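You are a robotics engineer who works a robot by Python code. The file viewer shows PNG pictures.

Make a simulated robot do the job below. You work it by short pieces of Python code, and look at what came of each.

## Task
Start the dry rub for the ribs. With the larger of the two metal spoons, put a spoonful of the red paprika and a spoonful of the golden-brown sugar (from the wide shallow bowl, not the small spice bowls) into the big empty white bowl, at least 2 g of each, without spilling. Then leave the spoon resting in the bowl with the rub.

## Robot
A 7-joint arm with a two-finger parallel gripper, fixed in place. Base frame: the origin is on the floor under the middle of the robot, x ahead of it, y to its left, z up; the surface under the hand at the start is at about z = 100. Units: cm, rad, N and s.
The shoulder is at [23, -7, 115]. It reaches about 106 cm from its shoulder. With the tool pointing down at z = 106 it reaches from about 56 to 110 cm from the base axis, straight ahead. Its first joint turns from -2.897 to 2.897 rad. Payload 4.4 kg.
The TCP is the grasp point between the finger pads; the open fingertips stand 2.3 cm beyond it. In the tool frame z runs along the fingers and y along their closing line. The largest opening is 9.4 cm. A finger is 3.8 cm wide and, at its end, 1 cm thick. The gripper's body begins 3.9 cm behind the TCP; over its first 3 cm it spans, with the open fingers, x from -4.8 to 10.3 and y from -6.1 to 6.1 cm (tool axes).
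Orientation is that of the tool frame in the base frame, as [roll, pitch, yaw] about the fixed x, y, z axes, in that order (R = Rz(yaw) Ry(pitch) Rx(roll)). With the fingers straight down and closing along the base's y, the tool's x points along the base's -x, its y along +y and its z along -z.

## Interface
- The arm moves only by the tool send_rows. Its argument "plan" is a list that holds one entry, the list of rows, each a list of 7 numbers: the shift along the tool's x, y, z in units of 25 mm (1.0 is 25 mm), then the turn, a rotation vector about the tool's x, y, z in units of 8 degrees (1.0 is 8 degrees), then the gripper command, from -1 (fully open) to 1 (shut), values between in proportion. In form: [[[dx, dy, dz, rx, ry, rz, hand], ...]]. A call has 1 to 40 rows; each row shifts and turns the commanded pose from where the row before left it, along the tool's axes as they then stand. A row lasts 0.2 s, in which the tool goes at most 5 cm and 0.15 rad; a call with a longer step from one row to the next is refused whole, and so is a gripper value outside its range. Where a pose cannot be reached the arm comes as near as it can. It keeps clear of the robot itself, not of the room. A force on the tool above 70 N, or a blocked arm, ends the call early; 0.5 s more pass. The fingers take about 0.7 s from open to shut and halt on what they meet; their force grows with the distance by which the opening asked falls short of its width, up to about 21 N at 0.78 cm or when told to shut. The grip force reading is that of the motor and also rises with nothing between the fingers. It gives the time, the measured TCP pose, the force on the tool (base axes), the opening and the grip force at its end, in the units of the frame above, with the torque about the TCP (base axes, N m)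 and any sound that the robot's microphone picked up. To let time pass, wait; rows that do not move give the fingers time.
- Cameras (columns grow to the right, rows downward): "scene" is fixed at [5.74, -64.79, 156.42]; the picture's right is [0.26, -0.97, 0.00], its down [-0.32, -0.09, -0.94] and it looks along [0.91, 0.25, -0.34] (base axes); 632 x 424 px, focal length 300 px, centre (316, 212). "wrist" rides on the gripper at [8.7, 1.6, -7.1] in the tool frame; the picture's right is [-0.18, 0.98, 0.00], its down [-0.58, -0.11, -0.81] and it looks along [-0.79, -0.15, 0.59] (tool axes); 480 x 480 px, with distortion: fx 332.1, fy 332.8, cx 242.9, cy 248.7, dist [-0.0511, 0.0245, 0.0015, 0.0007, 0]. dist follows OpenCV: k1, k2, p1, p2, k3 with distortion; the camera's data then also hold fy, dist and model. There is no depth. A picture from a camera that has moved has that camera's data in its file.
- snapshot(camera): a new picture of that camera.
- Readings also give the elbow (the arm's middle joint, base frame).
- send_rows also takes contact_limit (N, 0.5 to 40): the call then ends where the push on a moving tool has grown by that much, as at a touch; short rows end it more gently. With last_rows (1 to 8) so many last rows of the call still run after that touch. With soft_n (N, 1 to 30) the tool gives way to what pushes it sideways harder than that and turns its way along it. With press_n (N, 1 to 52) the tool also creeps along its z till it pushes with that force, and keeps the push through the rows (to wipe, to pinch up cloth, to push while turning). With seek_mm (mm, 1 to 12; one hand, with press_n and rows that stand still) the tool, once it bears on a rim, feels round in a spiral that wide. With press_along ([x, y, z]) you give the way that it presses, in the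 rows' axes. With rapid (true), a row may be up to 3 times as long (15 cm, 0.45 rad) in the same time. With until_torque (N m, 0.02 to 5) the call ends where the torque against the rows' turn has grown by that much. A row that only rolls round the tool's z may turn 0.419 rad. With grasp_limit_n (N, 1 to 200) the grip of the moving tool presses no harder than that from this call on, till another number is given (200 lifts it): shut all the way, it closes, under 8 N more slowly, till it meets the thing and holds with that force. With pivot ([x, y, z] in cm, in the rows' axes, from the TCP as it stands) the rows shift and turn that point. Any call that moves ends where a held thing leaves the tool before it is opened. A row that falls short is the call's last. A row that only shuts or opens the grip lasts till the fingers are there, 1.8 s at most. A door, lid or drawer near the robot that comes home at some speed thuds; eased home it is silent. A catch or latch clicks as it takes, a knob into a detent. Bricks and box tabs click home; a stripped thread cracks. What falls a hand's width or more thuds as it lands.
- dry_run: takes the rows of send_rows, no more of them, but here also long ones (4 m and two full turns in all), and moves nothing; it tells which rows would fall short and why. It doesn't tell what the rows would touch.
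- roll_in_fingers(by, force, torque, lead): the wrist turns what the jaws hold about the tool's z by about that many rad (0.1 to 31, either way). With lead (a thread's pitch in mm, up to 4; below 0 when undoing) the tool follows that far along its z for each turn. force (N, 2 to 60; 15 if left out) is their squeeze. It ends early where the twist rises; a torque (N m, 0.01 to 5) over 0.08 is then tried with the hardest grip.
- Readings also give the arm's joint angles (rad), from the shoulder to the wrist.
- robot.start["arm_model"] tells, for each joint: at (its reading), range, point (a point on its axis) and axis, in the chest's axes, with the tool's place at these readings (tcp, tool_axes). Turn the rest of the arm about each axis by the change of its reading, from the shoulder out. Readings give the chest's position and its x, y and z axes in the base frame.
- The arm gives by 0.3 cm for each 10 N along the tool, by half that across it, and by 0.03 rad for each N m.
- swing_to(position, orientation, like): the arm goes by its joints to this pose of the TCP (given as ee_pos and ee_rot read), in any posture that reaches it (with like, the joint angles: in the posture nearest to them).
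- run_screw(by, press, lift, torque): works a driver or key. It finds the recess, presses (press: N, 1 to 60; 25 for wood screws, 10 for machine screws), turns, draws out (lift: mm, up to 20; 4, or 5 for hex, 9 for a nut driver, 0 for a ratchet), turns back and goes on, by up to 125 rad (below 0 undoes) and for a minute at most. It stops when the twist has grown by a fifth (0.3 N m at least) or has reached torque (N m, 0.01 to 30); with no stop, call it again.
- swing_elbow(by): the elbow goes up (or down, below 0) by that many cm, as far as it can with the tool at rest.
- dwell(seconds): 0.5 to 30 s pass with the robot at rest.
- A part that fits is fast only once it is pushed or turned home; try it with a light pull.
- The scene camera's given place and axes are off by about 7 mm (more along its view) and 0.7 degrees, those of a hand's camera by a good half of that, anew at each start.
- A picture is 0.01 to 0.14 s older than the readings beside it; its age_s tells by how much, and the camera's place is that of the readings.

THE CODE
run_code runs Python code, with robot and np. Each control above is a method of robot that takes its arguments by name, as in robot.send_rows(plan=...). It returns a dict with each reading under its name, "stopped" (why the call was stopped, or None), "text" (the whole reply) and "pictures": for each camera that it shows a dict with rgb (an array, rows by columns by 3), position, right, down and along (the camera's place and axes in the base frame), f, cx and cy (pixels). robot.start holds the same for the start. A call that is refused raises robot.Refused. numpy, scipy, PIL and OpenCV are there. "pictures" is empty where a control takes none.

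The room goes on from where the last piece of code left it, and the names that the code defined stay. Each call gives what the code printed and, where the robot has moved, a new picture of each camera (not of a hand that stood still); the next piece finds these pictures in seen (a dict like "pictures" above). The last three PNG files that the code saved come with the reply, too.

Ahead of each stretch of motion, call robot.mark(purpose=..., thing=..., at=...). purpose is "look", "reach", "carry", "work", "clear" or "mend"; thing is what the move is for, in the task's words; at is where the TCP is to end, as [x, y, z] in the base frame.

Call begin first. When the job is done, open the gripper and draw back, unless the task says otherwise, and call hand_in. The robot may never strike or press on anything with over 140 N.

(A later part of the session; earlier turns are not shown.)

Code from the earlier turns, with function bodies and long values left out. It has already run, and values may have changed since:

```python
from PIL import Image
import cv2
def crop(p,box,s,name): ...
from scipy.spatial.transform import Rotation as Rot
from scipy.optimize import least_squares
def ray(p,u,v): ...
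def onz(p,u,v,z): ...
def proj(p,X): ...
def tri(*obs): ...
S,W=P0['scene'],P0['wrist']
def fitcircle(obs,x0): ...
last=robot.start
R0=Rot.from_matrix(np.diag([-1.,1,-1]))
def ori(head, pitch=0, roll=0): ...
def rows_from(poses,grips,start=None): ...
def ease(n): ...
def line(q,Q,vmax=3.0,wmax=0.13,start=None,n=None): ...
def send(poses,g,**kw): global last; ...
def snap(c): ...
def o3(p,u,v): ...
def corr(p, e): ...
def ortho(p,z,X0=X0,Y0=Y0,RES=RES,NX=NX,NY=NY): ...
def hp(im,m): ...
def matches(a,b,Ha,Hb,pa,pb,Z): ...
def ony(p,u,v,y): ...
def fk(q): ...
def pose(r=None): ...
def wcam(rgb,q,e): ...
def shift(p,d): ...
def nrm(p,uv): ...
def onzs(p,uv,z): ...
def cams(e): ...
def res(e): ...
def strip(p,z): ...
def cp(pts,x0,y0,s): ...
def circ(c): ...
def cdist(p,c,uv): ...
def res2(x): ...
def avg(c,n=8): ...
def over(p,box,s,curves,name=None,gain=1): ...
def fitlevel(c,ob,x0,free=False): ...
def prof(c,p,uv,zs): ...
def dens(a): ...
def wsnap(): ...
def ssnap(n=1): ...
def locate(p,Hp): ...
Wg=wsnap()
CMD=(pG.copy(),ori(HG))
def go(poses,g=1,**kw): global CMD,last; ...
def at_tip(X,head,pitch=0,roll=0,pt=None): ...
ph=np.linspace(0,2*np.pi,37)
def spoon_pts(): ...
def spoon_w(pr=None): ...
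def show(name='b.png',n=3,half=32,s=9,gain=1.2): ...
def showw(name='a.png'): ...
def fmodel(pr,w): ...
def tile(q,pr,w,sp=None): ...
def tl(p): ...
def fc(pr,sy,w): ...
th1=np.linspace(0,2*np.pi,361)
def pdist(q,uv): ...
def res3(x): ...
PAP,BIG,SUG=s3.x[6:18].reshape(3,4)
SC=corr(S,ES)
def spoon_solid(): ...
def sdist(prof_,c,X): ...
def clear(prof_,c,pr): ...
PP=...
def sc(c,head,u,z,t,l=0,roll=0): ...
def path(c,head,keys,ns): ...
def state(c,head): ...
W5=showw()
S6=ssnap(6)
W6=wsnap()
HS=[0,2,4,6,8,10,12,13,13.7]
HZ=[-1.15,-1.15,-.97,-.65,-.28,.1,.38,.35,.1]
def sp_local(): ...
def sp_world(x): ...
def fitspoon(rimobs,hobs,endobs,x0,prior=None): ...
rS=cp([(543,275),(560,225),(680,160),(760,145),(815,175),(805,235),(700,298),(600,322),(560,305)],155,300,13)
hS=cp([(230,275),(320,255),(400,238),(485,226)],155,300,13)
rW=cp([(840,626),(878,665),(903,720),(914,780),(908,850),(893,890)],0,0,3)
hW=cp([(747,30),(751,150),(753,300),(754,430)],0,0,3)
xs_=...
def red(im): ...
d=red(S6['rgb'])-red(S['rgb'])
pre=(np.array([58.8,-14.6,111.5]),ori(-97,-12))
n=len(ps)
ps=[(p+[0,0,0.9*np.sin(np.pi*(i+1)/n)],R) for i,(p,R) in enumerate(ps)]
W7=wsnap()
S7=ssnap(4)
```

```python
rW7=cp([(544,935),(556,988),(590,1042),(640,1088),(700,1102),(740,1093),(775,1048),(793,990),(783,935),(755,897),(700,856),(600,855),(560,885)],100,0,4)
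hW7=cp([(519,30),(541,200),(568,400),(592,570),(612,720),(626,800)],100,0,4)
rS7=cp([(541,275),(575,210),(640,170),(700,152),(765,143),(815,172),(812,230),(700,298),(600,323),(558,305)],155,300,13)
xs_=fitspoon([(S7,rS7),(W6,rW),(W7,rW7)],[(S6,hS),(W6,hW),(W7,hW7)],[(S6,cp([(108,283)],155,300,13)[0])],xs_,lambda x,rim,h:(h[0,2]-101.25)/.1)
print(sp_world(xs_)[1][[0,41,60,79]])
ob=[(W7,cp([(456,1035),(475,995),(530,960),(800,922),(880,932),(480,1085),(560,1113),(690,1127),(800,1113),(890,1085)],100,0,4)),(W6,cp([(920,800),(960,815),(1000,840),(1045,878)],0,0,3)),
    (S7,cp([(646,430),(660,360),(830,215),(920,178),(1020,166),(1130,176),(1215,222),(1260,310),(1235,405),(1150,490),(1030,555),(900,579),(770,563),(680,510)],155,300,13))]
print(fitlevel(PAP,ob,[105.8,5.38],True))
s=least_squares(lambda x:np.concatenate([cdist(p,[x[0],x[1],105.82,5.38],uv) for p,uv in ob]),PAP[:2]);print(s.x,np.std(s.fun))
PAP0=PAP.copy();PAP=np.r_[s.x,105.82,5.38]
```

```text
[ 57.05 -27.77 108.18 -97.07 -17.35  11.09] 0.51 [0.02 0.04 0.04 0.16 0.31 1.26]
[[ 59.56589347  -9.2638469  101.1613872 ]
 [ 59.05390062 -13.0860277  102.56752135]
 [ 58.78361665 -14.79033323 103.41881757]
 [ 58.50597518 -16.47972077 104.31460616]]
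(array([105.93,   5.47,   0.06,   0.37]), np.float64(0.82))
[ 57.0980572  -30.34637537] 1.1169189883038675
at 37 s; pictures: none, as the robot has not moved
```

```python
Rsp=ori(*xs_[3:6]);hw=sp_world(xs_)[1]
Rg=Rsp*R0.inv()*Rot.from_euler('y',-6,degrees=True)*R0
cor=np.array([[x,y,2.35] for x in (-1.9,1.9) for y in (-2.2,2.2)])
for dz in np.arange(0,2,.02):
    pg=hw[61]-Rg.apply([0,0,dz])
    if (pg+Rg.apply(cor))[:,2].min()>101.33: break
print(dz,pg,Rg.inv().apply(hw[[42,61,80]]-pg),(pg+Rg.apply([[10.3,6.1,-3.9],[10.3,-6.1,-3.9],[-4.8,0,-3.9]])).round(1))
ps=line(pg-Rg.apply([0,0,3.2]),Rg,start=CMD,vmax=1.5,wmax=.08);n1=len(ps)
ps+=[(pg-Rg.apply([0,0,d]),Rg) for d in (2.6,2.0,1.5,1.0,.6,.3,.1,0)]
dr=robot.dry_run(plan=[rows_from(ps,0,start=CMD)])['text'];print(dr)
if 'every row' in dr:
    robot.mark(purpose='mend',thing='the larger metal spoon, to grip it anew',at=pg.round(1).tolist())
    r=go(ps,list(np.linspace(-.1,.45,n1))+[.45]*8,contact_limit=4)
    W8=wsnap();S8=ssnap(3)
    over(W8,(100,0,400,320),3,[a[::8] for a in sp_world(xs_)],'a.png')
    over(S8,(145,290,260,360),10,[a[::8] for a in sp_world(xs_)],'c.png',1.3)
```

```text
1.26 [ 58.59037757 -14.36093827 104.60044539] [[ 1.92162958 -0.          1.36621688]
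 [-0.         -0.          1.26      ]
 [-1.92633336 -0.          1.10902963]] [[ 65.4  -3.8 105.2]
 [ 53.4  -3.  102.9]
 [ 57.4 -17.1 110. ]]
every row is in reach
{'stopped': None, 'time_s': 40.4, 'ee_pos': [58.66, -14.25, 104.58], 'wrist_force': [-0.4, 0.0, -0.2], 'moment': [-0.01, -0.01, 0.0], 'width': 2.59, 'gripper_force': 0.0, 'joint angles': [-0.595, 0.335, -0.658, 2.56, -0.976, 0.267, 2.599]}
 err [ 0.08 -0.04 -0.01] [-0.08 -0.04 -0.12]
at 40 s; pictures: scene, wrist, a.png, c.png
```

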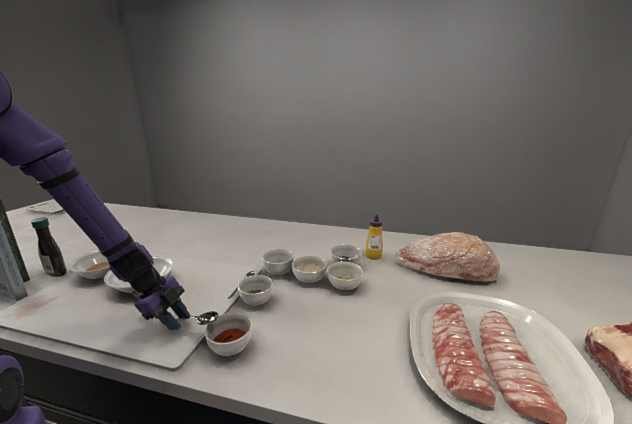

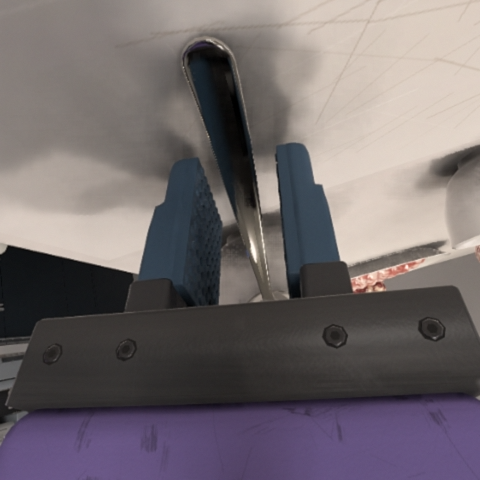

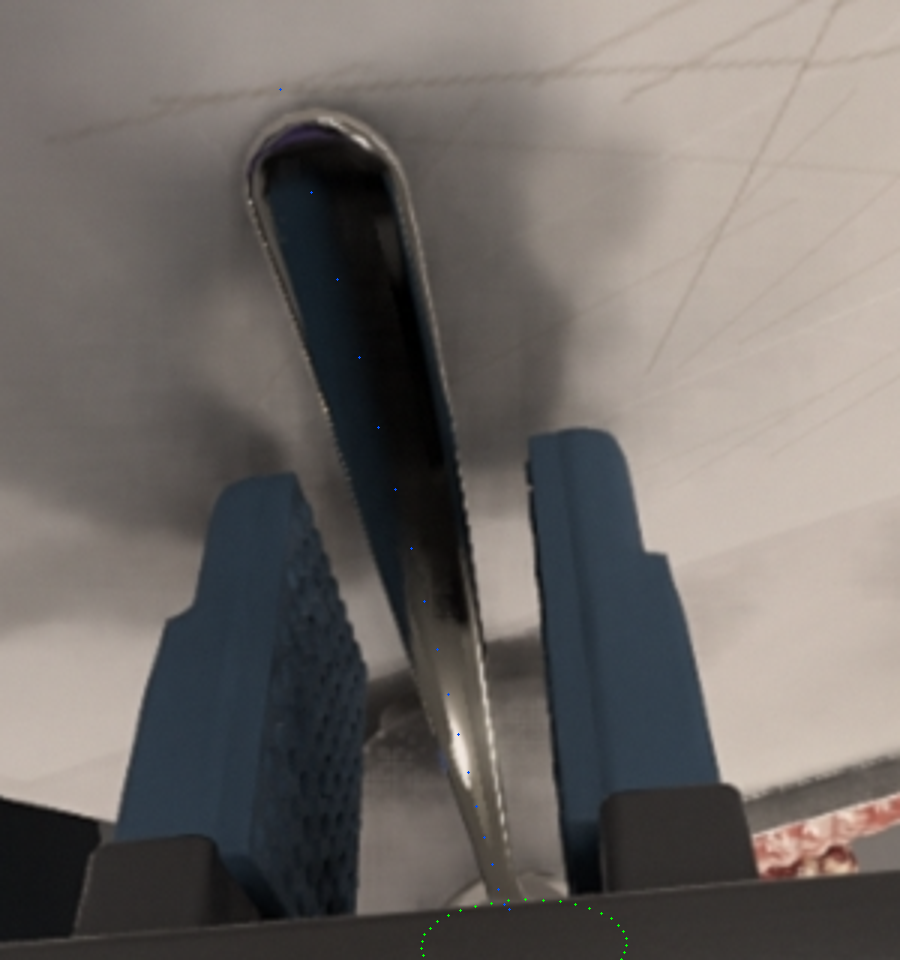

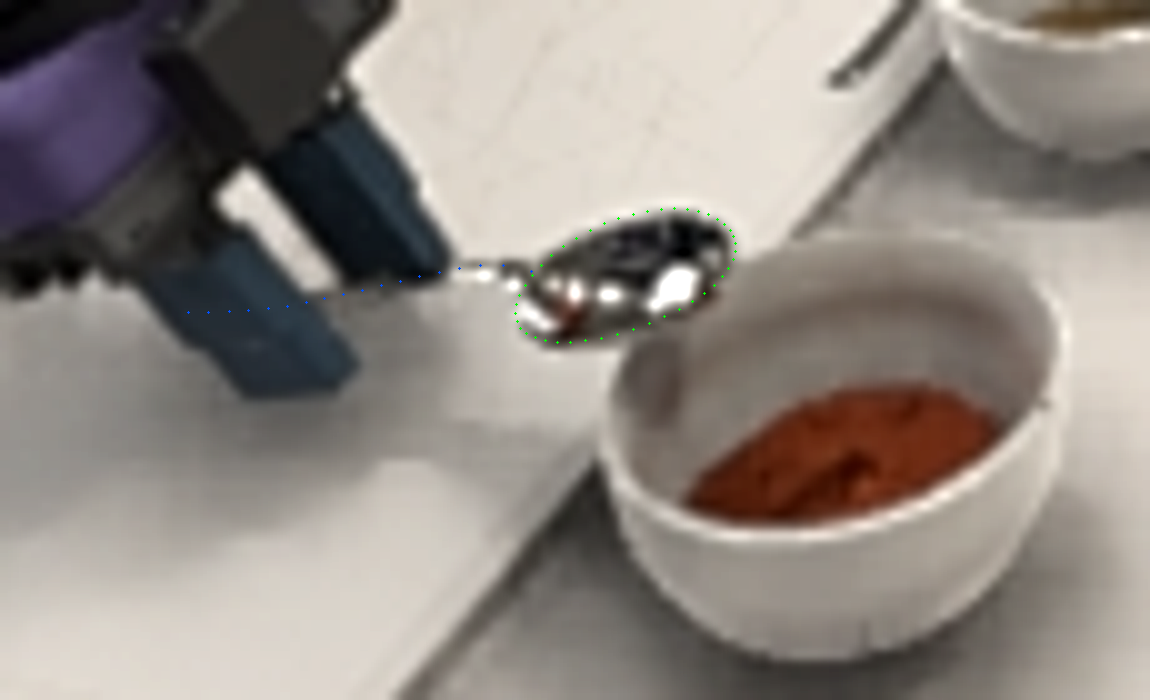

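```python
q=(CMD[0]+CMD[1].apply([0,0.06,0]),CMD[1])
r=go([q]*7,[.55,.63,.7,.78,1,1,1])
Wg0=Wg;pG2,RG2=pose();Wg=wsnap();Sg=ssnap(3)
Image.fromarray(np.hstack([over(W8,(150,0,330,310),3,[]),over(Wg,(150,0,330,310),3,[])])).save('a.png')
over(Sg,(145,290,260,360),10,[a[::8] for a in sp_world(xs_)],'c.png',1.3);
```

```text
{'stopped': None, 'time_s': 42.4, 'ee_pos': [58.69, -14.25, 104.58], 'wrist_force': [0.2, 0.2, 0.0], 'moment': [0.02, 0.03, 0.0], 'width': 1.09, 'gripper_force': 18.9, 'joint angles': [-0.59, 0.333, -0.653, 2.56, -0.969, 0.269, 2.59]}
 err [-0.02 -0.03 -0.02] [ 0.02  0.11 -0.09]
at 42 s; pictures: scene, wrist, a.png, c.png
```

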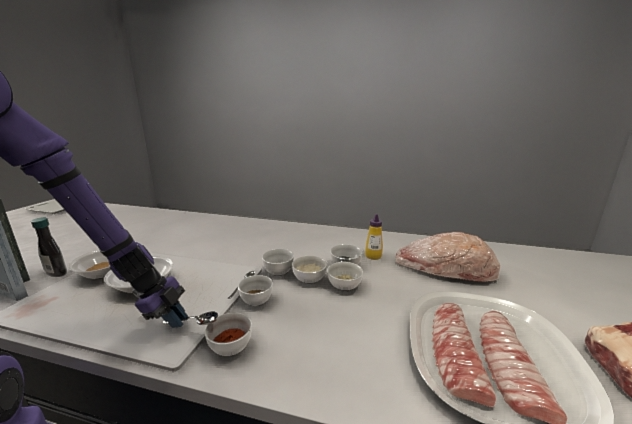

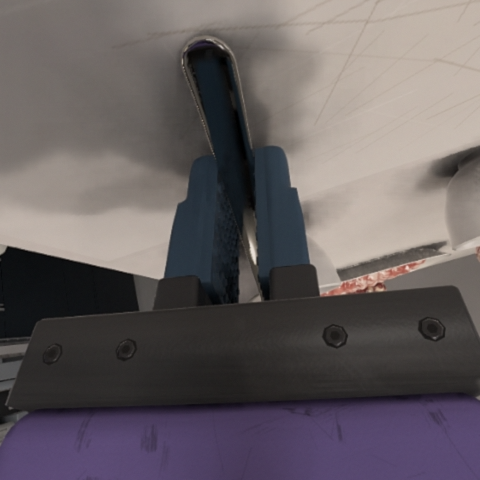

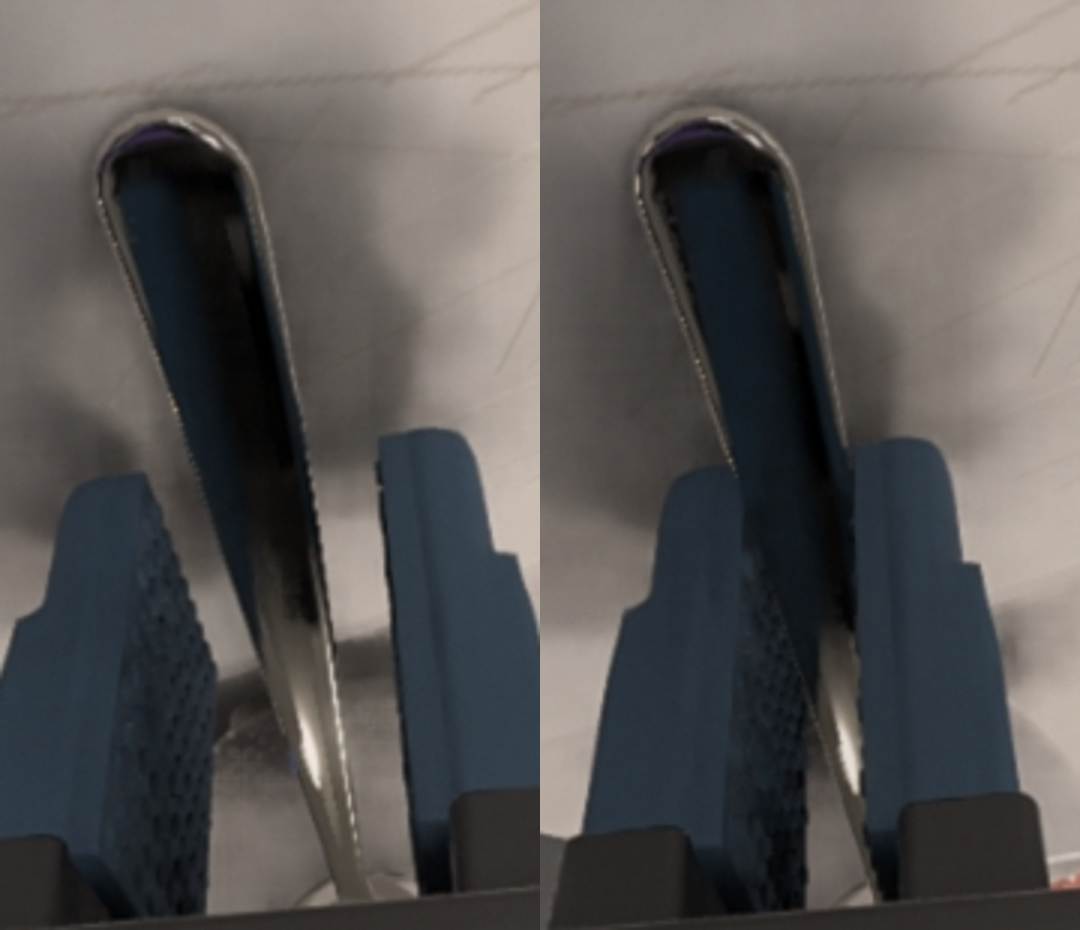

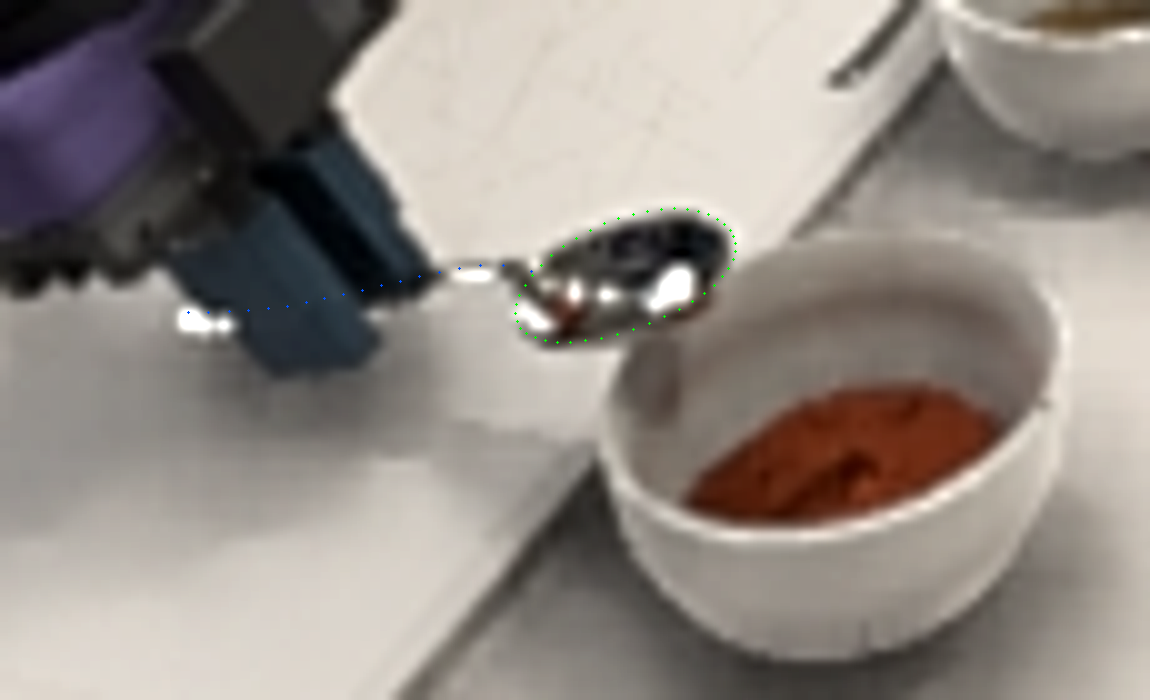

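```python
TIP=RG2.inv().apply(xs_[:3]+[0,0.03,-0.04]-pG2);RS=RG2.inv()*Rsp;print(TIP,np.degrees(RS.as_rotvec()))
def at_tip(X,head,pitch=0,roll=0,pt=(0,0,0)):
    R=ori(head,pitch,roll)*RS.inv();return (np.array(X,float)-R.apply(TIP+RS.apply(pt)),R)
def spoon_pts():
    a,b=sp_local();return RS.apply(np.r_[a[180::10],a[:190:10],b[::5]])+TIP
def spoon_solid():
    P=[]
    for f in np.linspace(0,np.pi/2,9):
        rr=np.cos(f);zz=1.3*(1-rr**2)**0.75
        P.append(np.c_[3.2+3.2*rr*np.cos(ph),2.08*rr*np.sin(ph)*(1+.1*rr*np.cos(ph)),np.full(len(ph),zz)])
    return RS.apply(np.concatenate(P))+TIP,RS.apply(sp_local()[1]+[0,0,.18])+TIP
def state(c,head,pr=None):
    p,R=pr or pose();X=p+R.apply(TIP);h=np.radians(head);d=X[:2]-c[:2];n=(R*RS).apply([-1,0,0])
    return np.round([d@[np.cos(h),np.sin(h)],X[2],np.degrees(np.arcsin(-n[2])),d@[-np.sin(h),np.cos(h)]],2)
HP=-97
s0=state(PAP,HP,CMD);print(s0)
keys=[(*s0,11),(-2.3,109.6,-13,s0[3],9),(0.5,109.6,12,0,2),(0,106.6,44,0,0),(-1.2,104,60,0,0),(-1.45,102.9,64,0,0)]
ps,ks=path(PAP,HP,keys,[3,5,6,4,3])
print([min(clear(PP,PAP,x)) for x in ps]);print(np.array([p for p,R in ps]).round(1))
dr=robot.dry_run(plan=[rows_from(ps,1,start=CMD)])['text'];print(dr)
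```

```text
[-13.74689517  -0.03088584   2.07996254] [-0.1321547   6.00616715 -0.04608364]
[ -2.61 108.16 -17.35  -0.33]
[0.69, 1.3, 1.63, 1.8, 2.1, 2.58, 3.13, 3.6, 3.79, 3.78, 3.58, 3.29, 2.98, 2.69, 2.33, 1.85, 1.39, 1.08, 0.89, 0.77, 0.72]
[[ 58.7 -14.4 105.4]
 [ 58.7 -14.4 106.4]
 [ 58.7 -14.4 107.1]
 [ 58.7 -14.7 107.8]
 [ 58.7 -15.3 109. ]
 [ 58.7 -16.1 110.4]
 [ 58.7 -16.9 111.8]
 [ 58.7 -17.5 113.1]
 [ 58.7 -17.9 114.2]
 [ 58.6 -18.3 115.1]
 [ 58.5 -18.9 115.7]
 [ 58.5 -19.5 116.2]
 [ 58.4 -20.2 116.5]
 [ 58.3 -20.9 116.7]
 [ 58.2 -21.5 116.8]
 [ 58.2 -22.  116.8]
 [ 58.1 -22.5 116.6]
 [ 58.1 -22.8 116.3]
 [ 58.  -23.1 116.1]
 [ 58.  -23.3 115.9]
 [ 58.  -23.4 115.7]]
every row is in reach
at 42 s; pictures: scene, wrist
```

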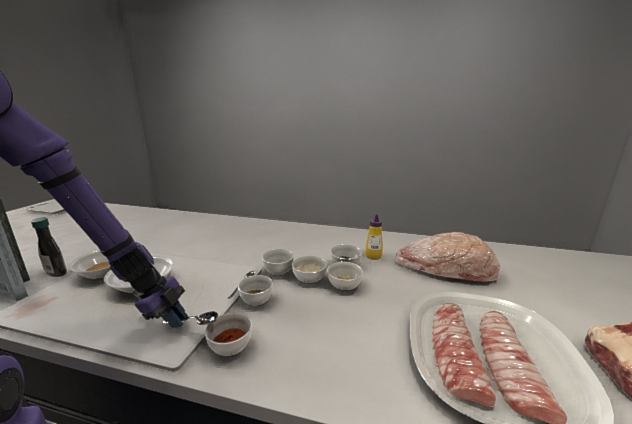

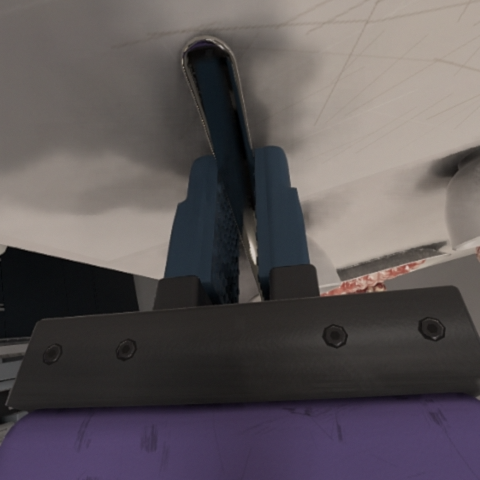

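```python
keys=[(*s0,11),(-2.3,109.4,-13,s0[3],9),(0.0,108.5,7,0,2),(-0.1,105.5,32,0,0),(-0.9,103.8,54,0,0),(-1.4,102.9,63,0,0)]
ps,ks=path(PAP,HP,keys,[3,5,5,5,3])
print([min(clear(PP,PAP,x)) for x in ps])
robot.mark(purpose='mend',thing='the larger metal spoon, back to the red paprika',at=ps[-1][0].round(1).tolist())
r=go(ps);print(state(PAP,HP))
W9=showw();S9=show()
```

```text
[0.64, 1.16, 1.43, 1.52, 1.62, 1.77, 1.93, 2.05, 1.99, 1.74, 1.46, 1.22, 1.11, 1.09, 1.07, 1.01, 0.95, 0.89, 0.84, 0.77, 0.69]
{'stopped': None, 'time_s': 47.0, 'ee_pos': [58.08, -23.37, 115.54], 'wrist_force': [0.0, -0.2, -1.2], 'moment': [0.01, -0.01, -0.01], 'width': 1.09, 'gripper_force': 19.1, 'joint angles': [0.546, 0.342, -0.234, 2.231, 0.796, 1.433, 0.412]}
 err [-0.07  0.05 -0.1 ] [-0.15 -0.03  0.09]
[ -1.41 102.81  62.86  -0.06]
at 48 s; pictures: scene, wrist, a.png, b.png
```

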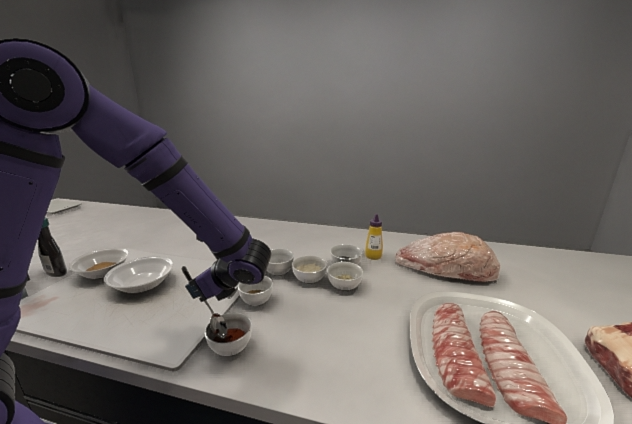

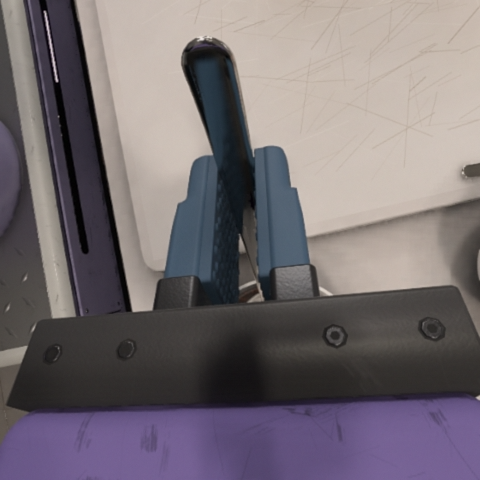

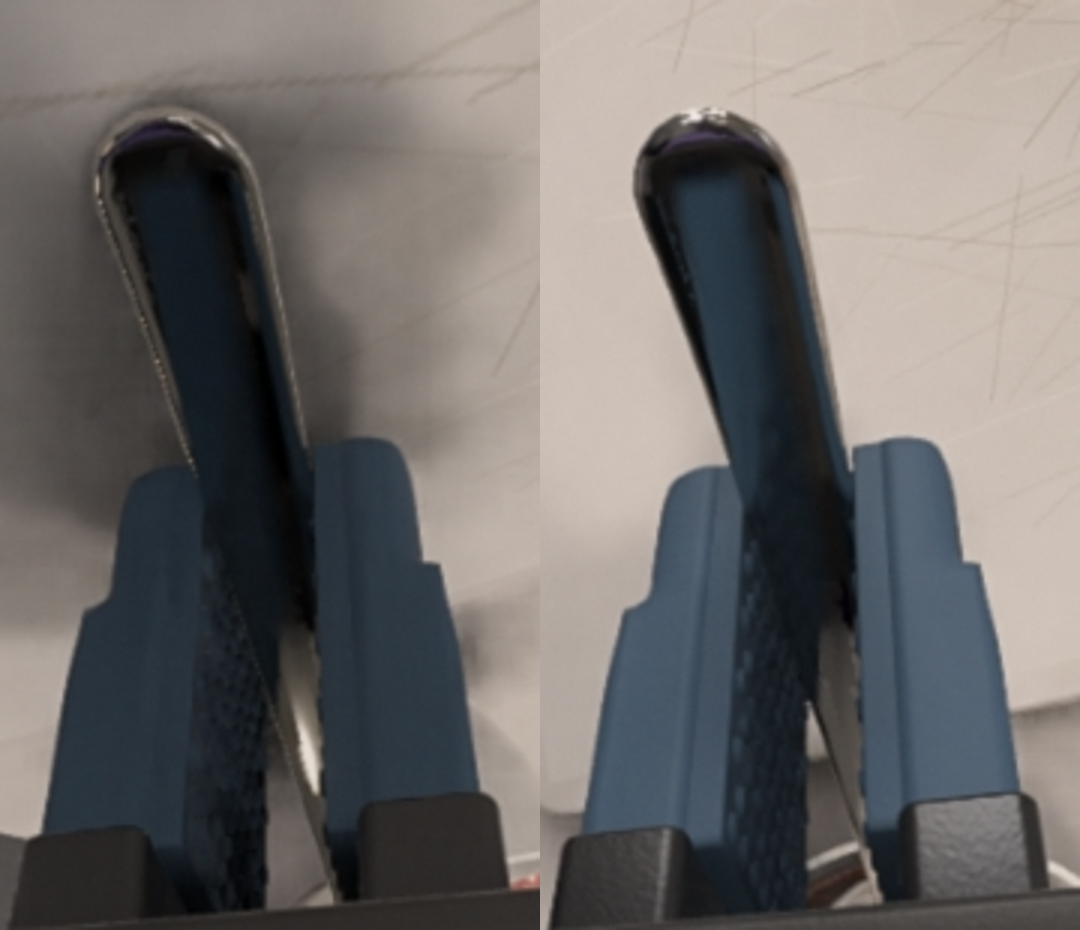

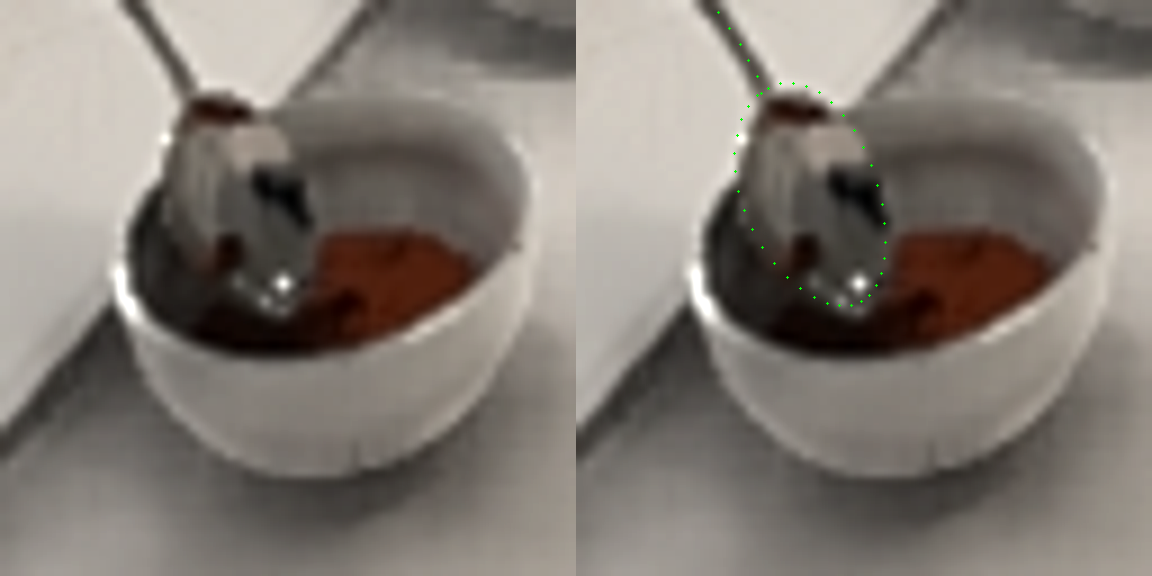

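```python
TIP=TIP+RS.apply([-0.17,0,0])
from scipy.ndimage import map_coordinates
def outline(w):
    g=cv2.GaussianBlur(w['rgb'].astype(np.float32).mean(2),(0,0),.6);out=[]
    def edge(a,b):
        a,b=np.array(a,float),np.array(b,float);L=np.linalg.norm(b-a);t=np.arange(0,L,.1);pts=a+(b-a)*t[:,None]/L
        v=map_coordinates(g,[pts[:,1],pts[:,0]],order=1);i=np.argmax(v<0.72*v[:20].mean());return round(float(t[i]),1)
    c=np.array([209,62.])
    for ang in (180,150,125,60,35): d=np.array([np.cos(np.radians(ang)),-np.sin(np.radians(ang))]);out.append(round(45-edge(c+45*d,c),1))
    out.append(round(40-edge((175,120),(215,120)),1))
    return np.array(out)
O0=outline(W9);print(O0)
k=(-1.4,102.9,63)
ps,ks=path(PAP,HP,[k,(-1.35,101.8,63),(-0.95,101.1,60)],[4,6])
print([min(clear(PP,PAP,x)) for x in ps])
robot.mark(purpose='work',thing='scoop a spoonful of the red paprika',at=sc(PAP,HP,3.4,109.5,0)[0].round(1).tolist())
r=go(ps,contact_limit=1.5);print(state(PAP,HP))
W10=showw();S10=show();print(outline(W10)-O0)
```

```text
[28.4 28.7 28.  24.2 23.9 14.3]
[0.59, 0.55, 0.51, 0.49, 0.48, 0.48, 0.48, 0.49, 0.5, 0.53]
{'stopped': None, 'time_s': 49.9, 'ee_pos': [58.14, -22.93, 113.6], 'wrist_force': [-0.1, -0.7, 0.2], 'moment': [-0.01, -0.02, -0.03], 'width': 1.09, 'gripper_force': 19.5, 'joint angles': [0.532, 0.36, -0.234, 2.248, 0.796, 1.361, 0.394]}
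 err [-0.01  0.01 -0.07] [ 0.05 -0.11  0.07]
[ -0.97 101.02  60.06   0.02]
[-0.1  0.   0.   0.1  0.   0. ]
at 52 s; pictures: scene, wrist, a.png, b.png
```

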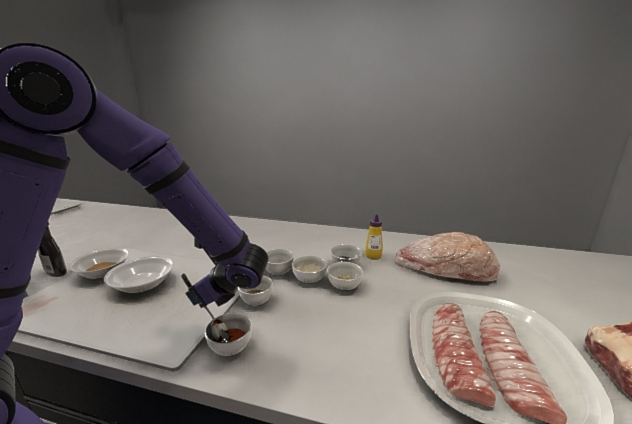

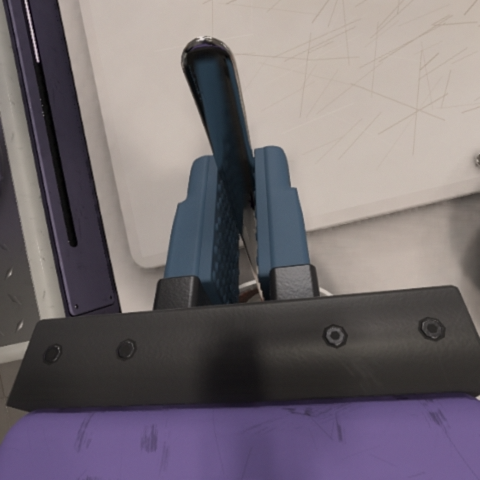

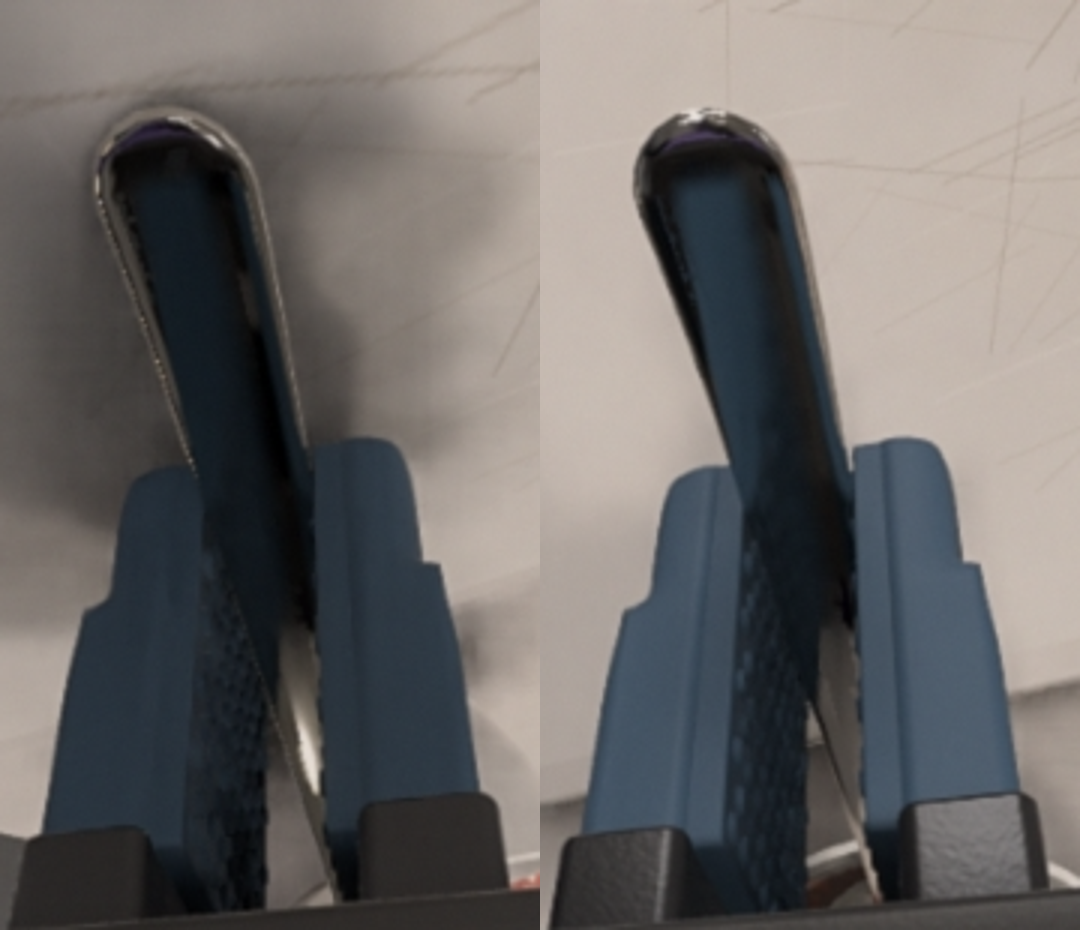

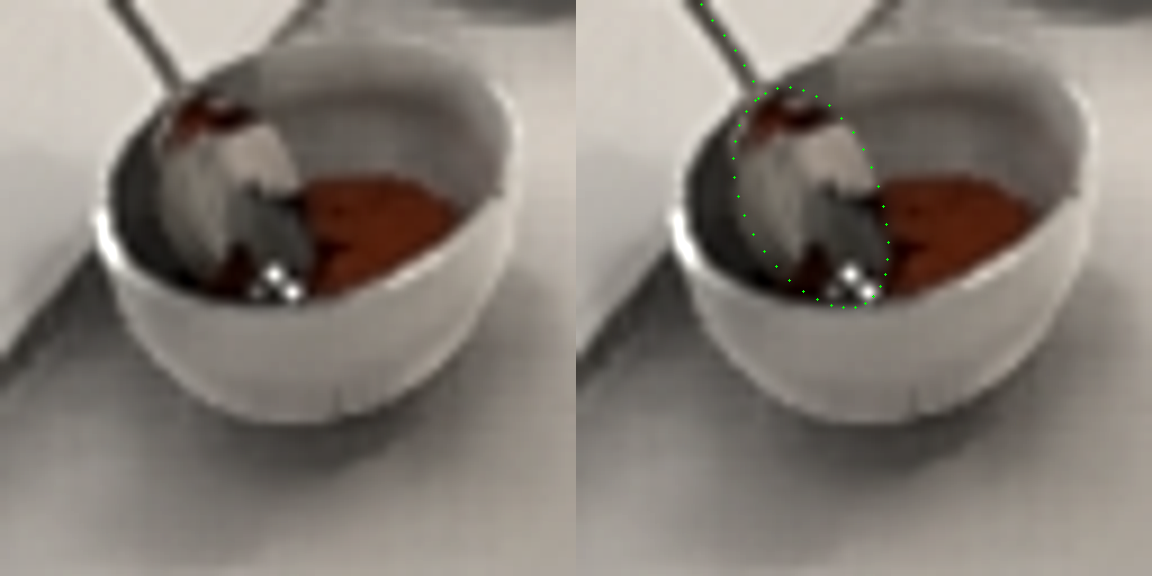

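```python
ps,ks=path(PAP,HP,[(-0.95,101.1,60),(0.1,100.98,54),(1.3,101.0,46)],[5,5])
print([min(clear(PP,PAP,x)) for x in ps])
r=go(ps,contact_limit=2);print(state(PAP,HP))
W11=showw();S11=show();print(outline(W11)-O0)
```

```text
[0.56, 0.52, 0.49, 0.47, 0.46, 0.46, 0.46, 0.46, 0.46, 0.46]
{'stopped': None, 'time_s': 56.8, 'ee_pos': [58.23, -22.43, 111.6], 'wrist_force': [0.1, 0.9, 0.8], 'moment': [-0.01, 0.0, 0.0], 'width': 1.09, 'gripper_force': 18.7, 'joint angles': [0.449, 0.311, -0.25, 2.29, 0.726, 1.122, 0.471]}
 err [-0.02 -0.07 -0.08] [0.09 0.05 0.03]
[  1.36 100.91  46.08  -0.02]
[ 0.1  0.   0.  -0.6 -0.6 -0.4]
at 58 s; pictures: scene, wrist, a.png, b.png
```

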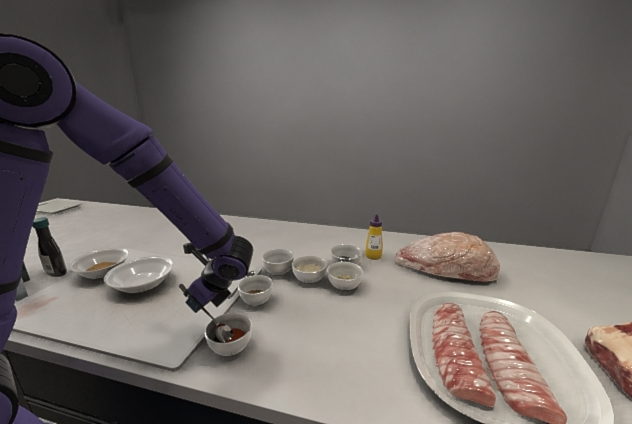

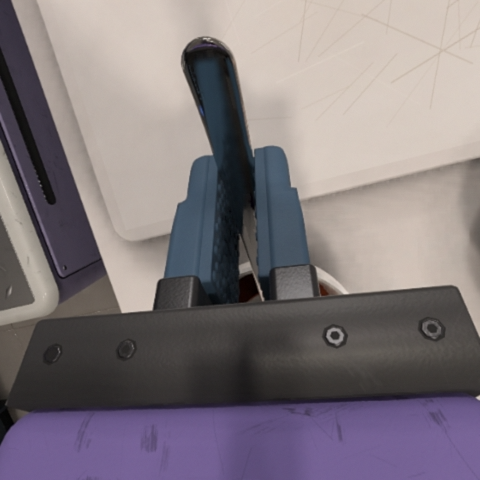

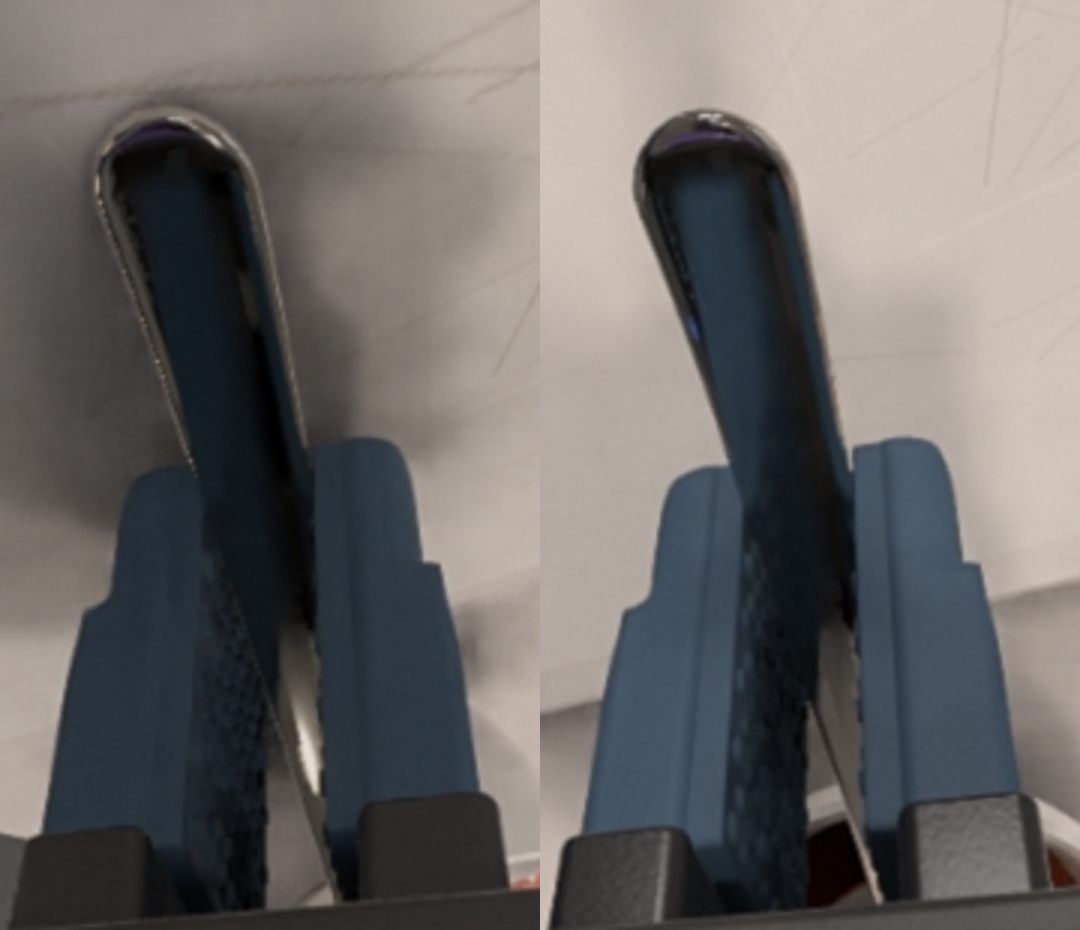

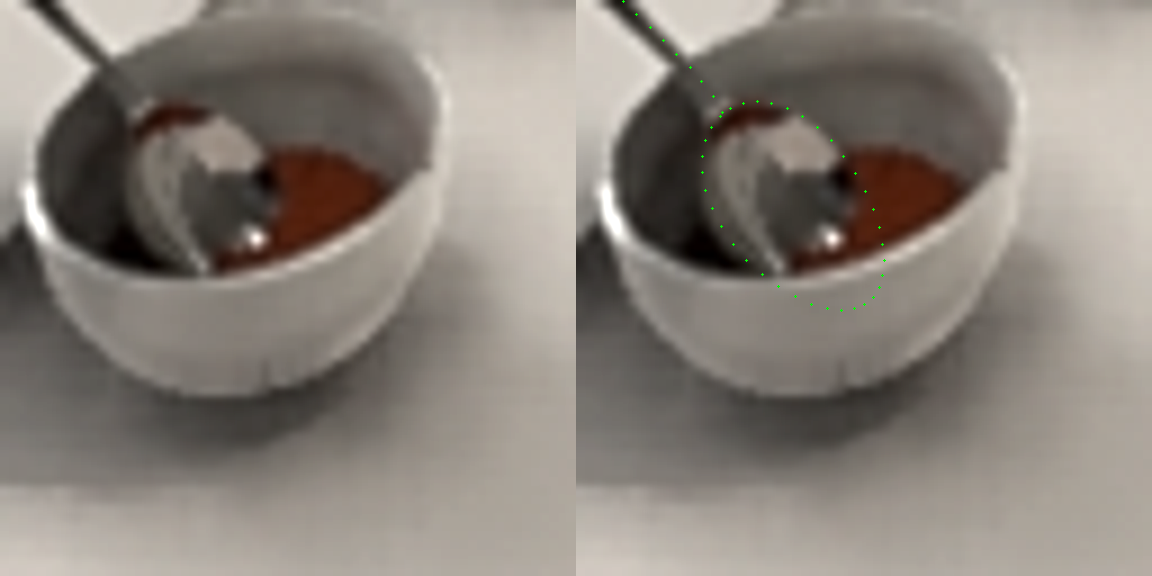

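```python
ps,ks=path(PAP,HP,[(1.3,101.0,46),(2.2,101.1,38.5),(2.9,101.45,33),(3.45,102.15,27.3),(3.85,103.0,21.3)],[4,4,4,3])
print([clear(PP,PAP,x) for x in ps])
r=go(ps,contact_limit=2);print(state(PAP,HP))
W12=showw();S12=show();print(outline(W12)-O0)
```

```text
[[0.46, 1.19, 3.54], [0.46, 1.06, 3.35], [0.48, 0.94, 3.18], [0.51, 0.83, 3.04], [0.53, 0.75, 2.91], [0.49, 0.69, 2.8], [0.45, 0.66, 2.71], [0.41, 0.62, 2.64], [0.37, 0.58, 2.58], [0.37, 0.57, 2.54], [0.36, 0.57, 2.5], [0.36, 0.56, 2.47], [0.37, 0.55, 2.44], [0.38, 0.53, 2.42], [0.4, 0.52, 2.41]]
{'stopped': None, 'time_s': 64.8, 'ee_pos': [58.44, -21.28, 108.58], 'wrist_force': [0.7, 0.1, -1.4], 'moment': [0.03, -0.02, -0.01], 'width': 1.09, 'gripper_force': 18.9, 'joint angles': [0.239, 0.243, -0.286, 2.374, 0.497, 0.703, 0.763]}
 err [ 0.07  0.06 -0.02] [-0.05 -0.18  0.02]
[  3.79 102.99  21.27   0.09]
[-0.7 -0.6 -1.2 -5.8 -2.6 -0.5]
at 65 s; pictures: scene, wrist, a.png, b.png
```

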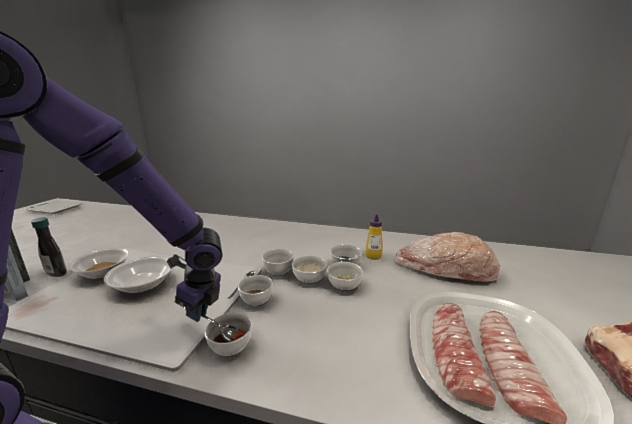

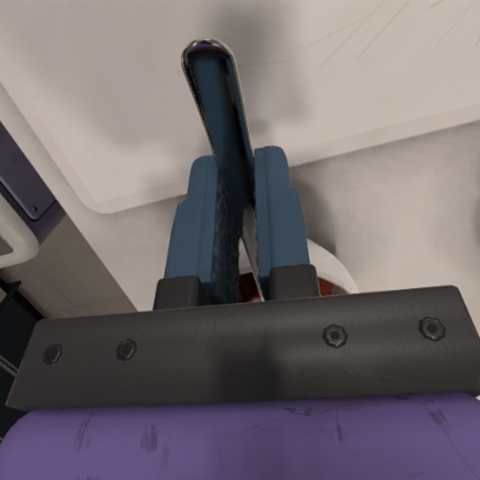

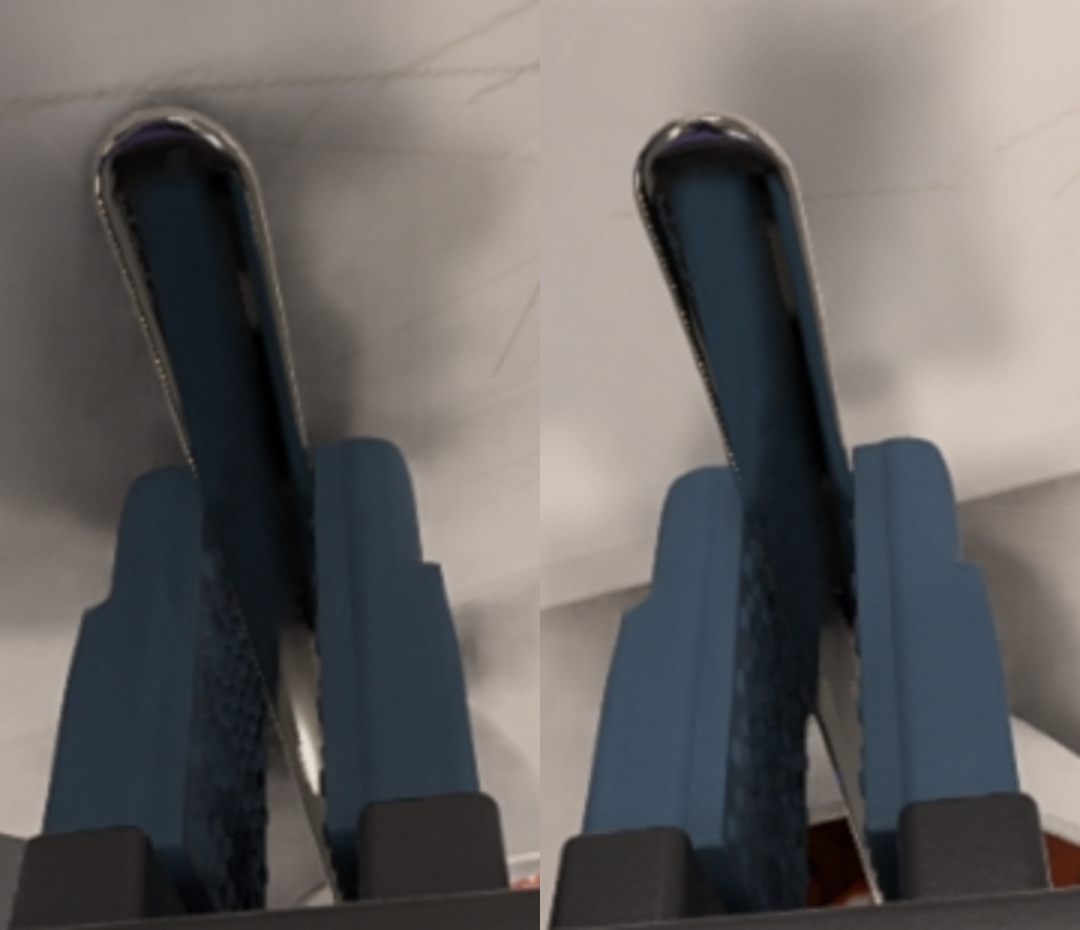

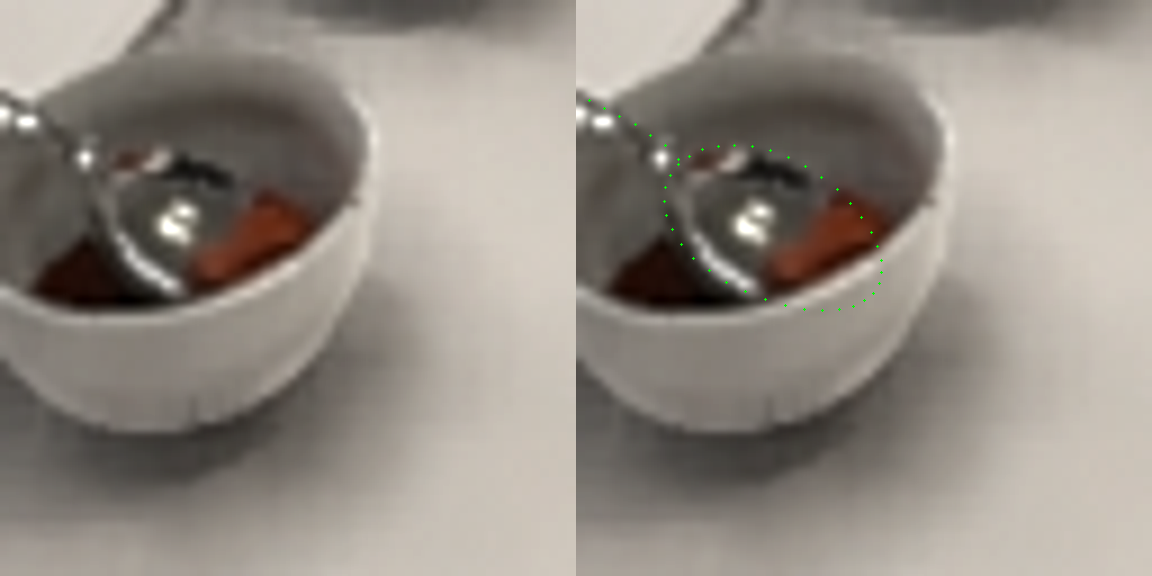

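```python
ps,ks=path(PAP,HP,[(3.85,103.0,21.3),(4.15,104.3,13),(4.1,105.9,4),(3.7,107.8,-4),(3.0,109.8,-10)],[4,4,4,4])
print([clear(PP,PAP,x) for x in ps])
r=go(ps);print(state(PAP,HP))
W13=showw();S13=show(n=6);over(S13,(190,285,265,360),14,[circ(PAP)[::10]],'c.png',1.35);
```

```text
[[0.42, 0.51, 2.39], [0.43, 0.5, 2.38], [0.48, 0.5, 2.4], [0.55, 0.51, 2.44], [0.62, 0.52, 2.5], [0.71, 0.54, 2.54], [0.8, 0.57, 2.58], [0.9, 0.64, 2.59], [1.07, 0.74, 2.6], [1.39, 0.88, 2.64], [1.79, 1.06, 2.68], [2.2, 1.27, 2.72], [2.65, 1.51, 2.77], [2.91, 1.78, 2.85], [3.05, 2.08, 2.96], [3.23, 2.41, 3.1]]
{'stopped': None, 'time_s': 68.9, 'ee_pos': [58.63, -19.33, 108.11], 'wrist_force': [-0.8, 0.1, -0.6], 'moment': [0.07, -0.02, -0.01], 'width': 1.09, 'gripper_force': 18.8, 'joint angles': [-0.375, 0.253, -0.637, 2.445, -0.281, 0.476, 1.698]}
 err [-0.04  0.08  0.06] [0.04 0.02 0.05]
[  2.92 109.85  -9.96  -0.04]
at 69 s; pictures: scene, wrist, a.png, b.png, c.png
```

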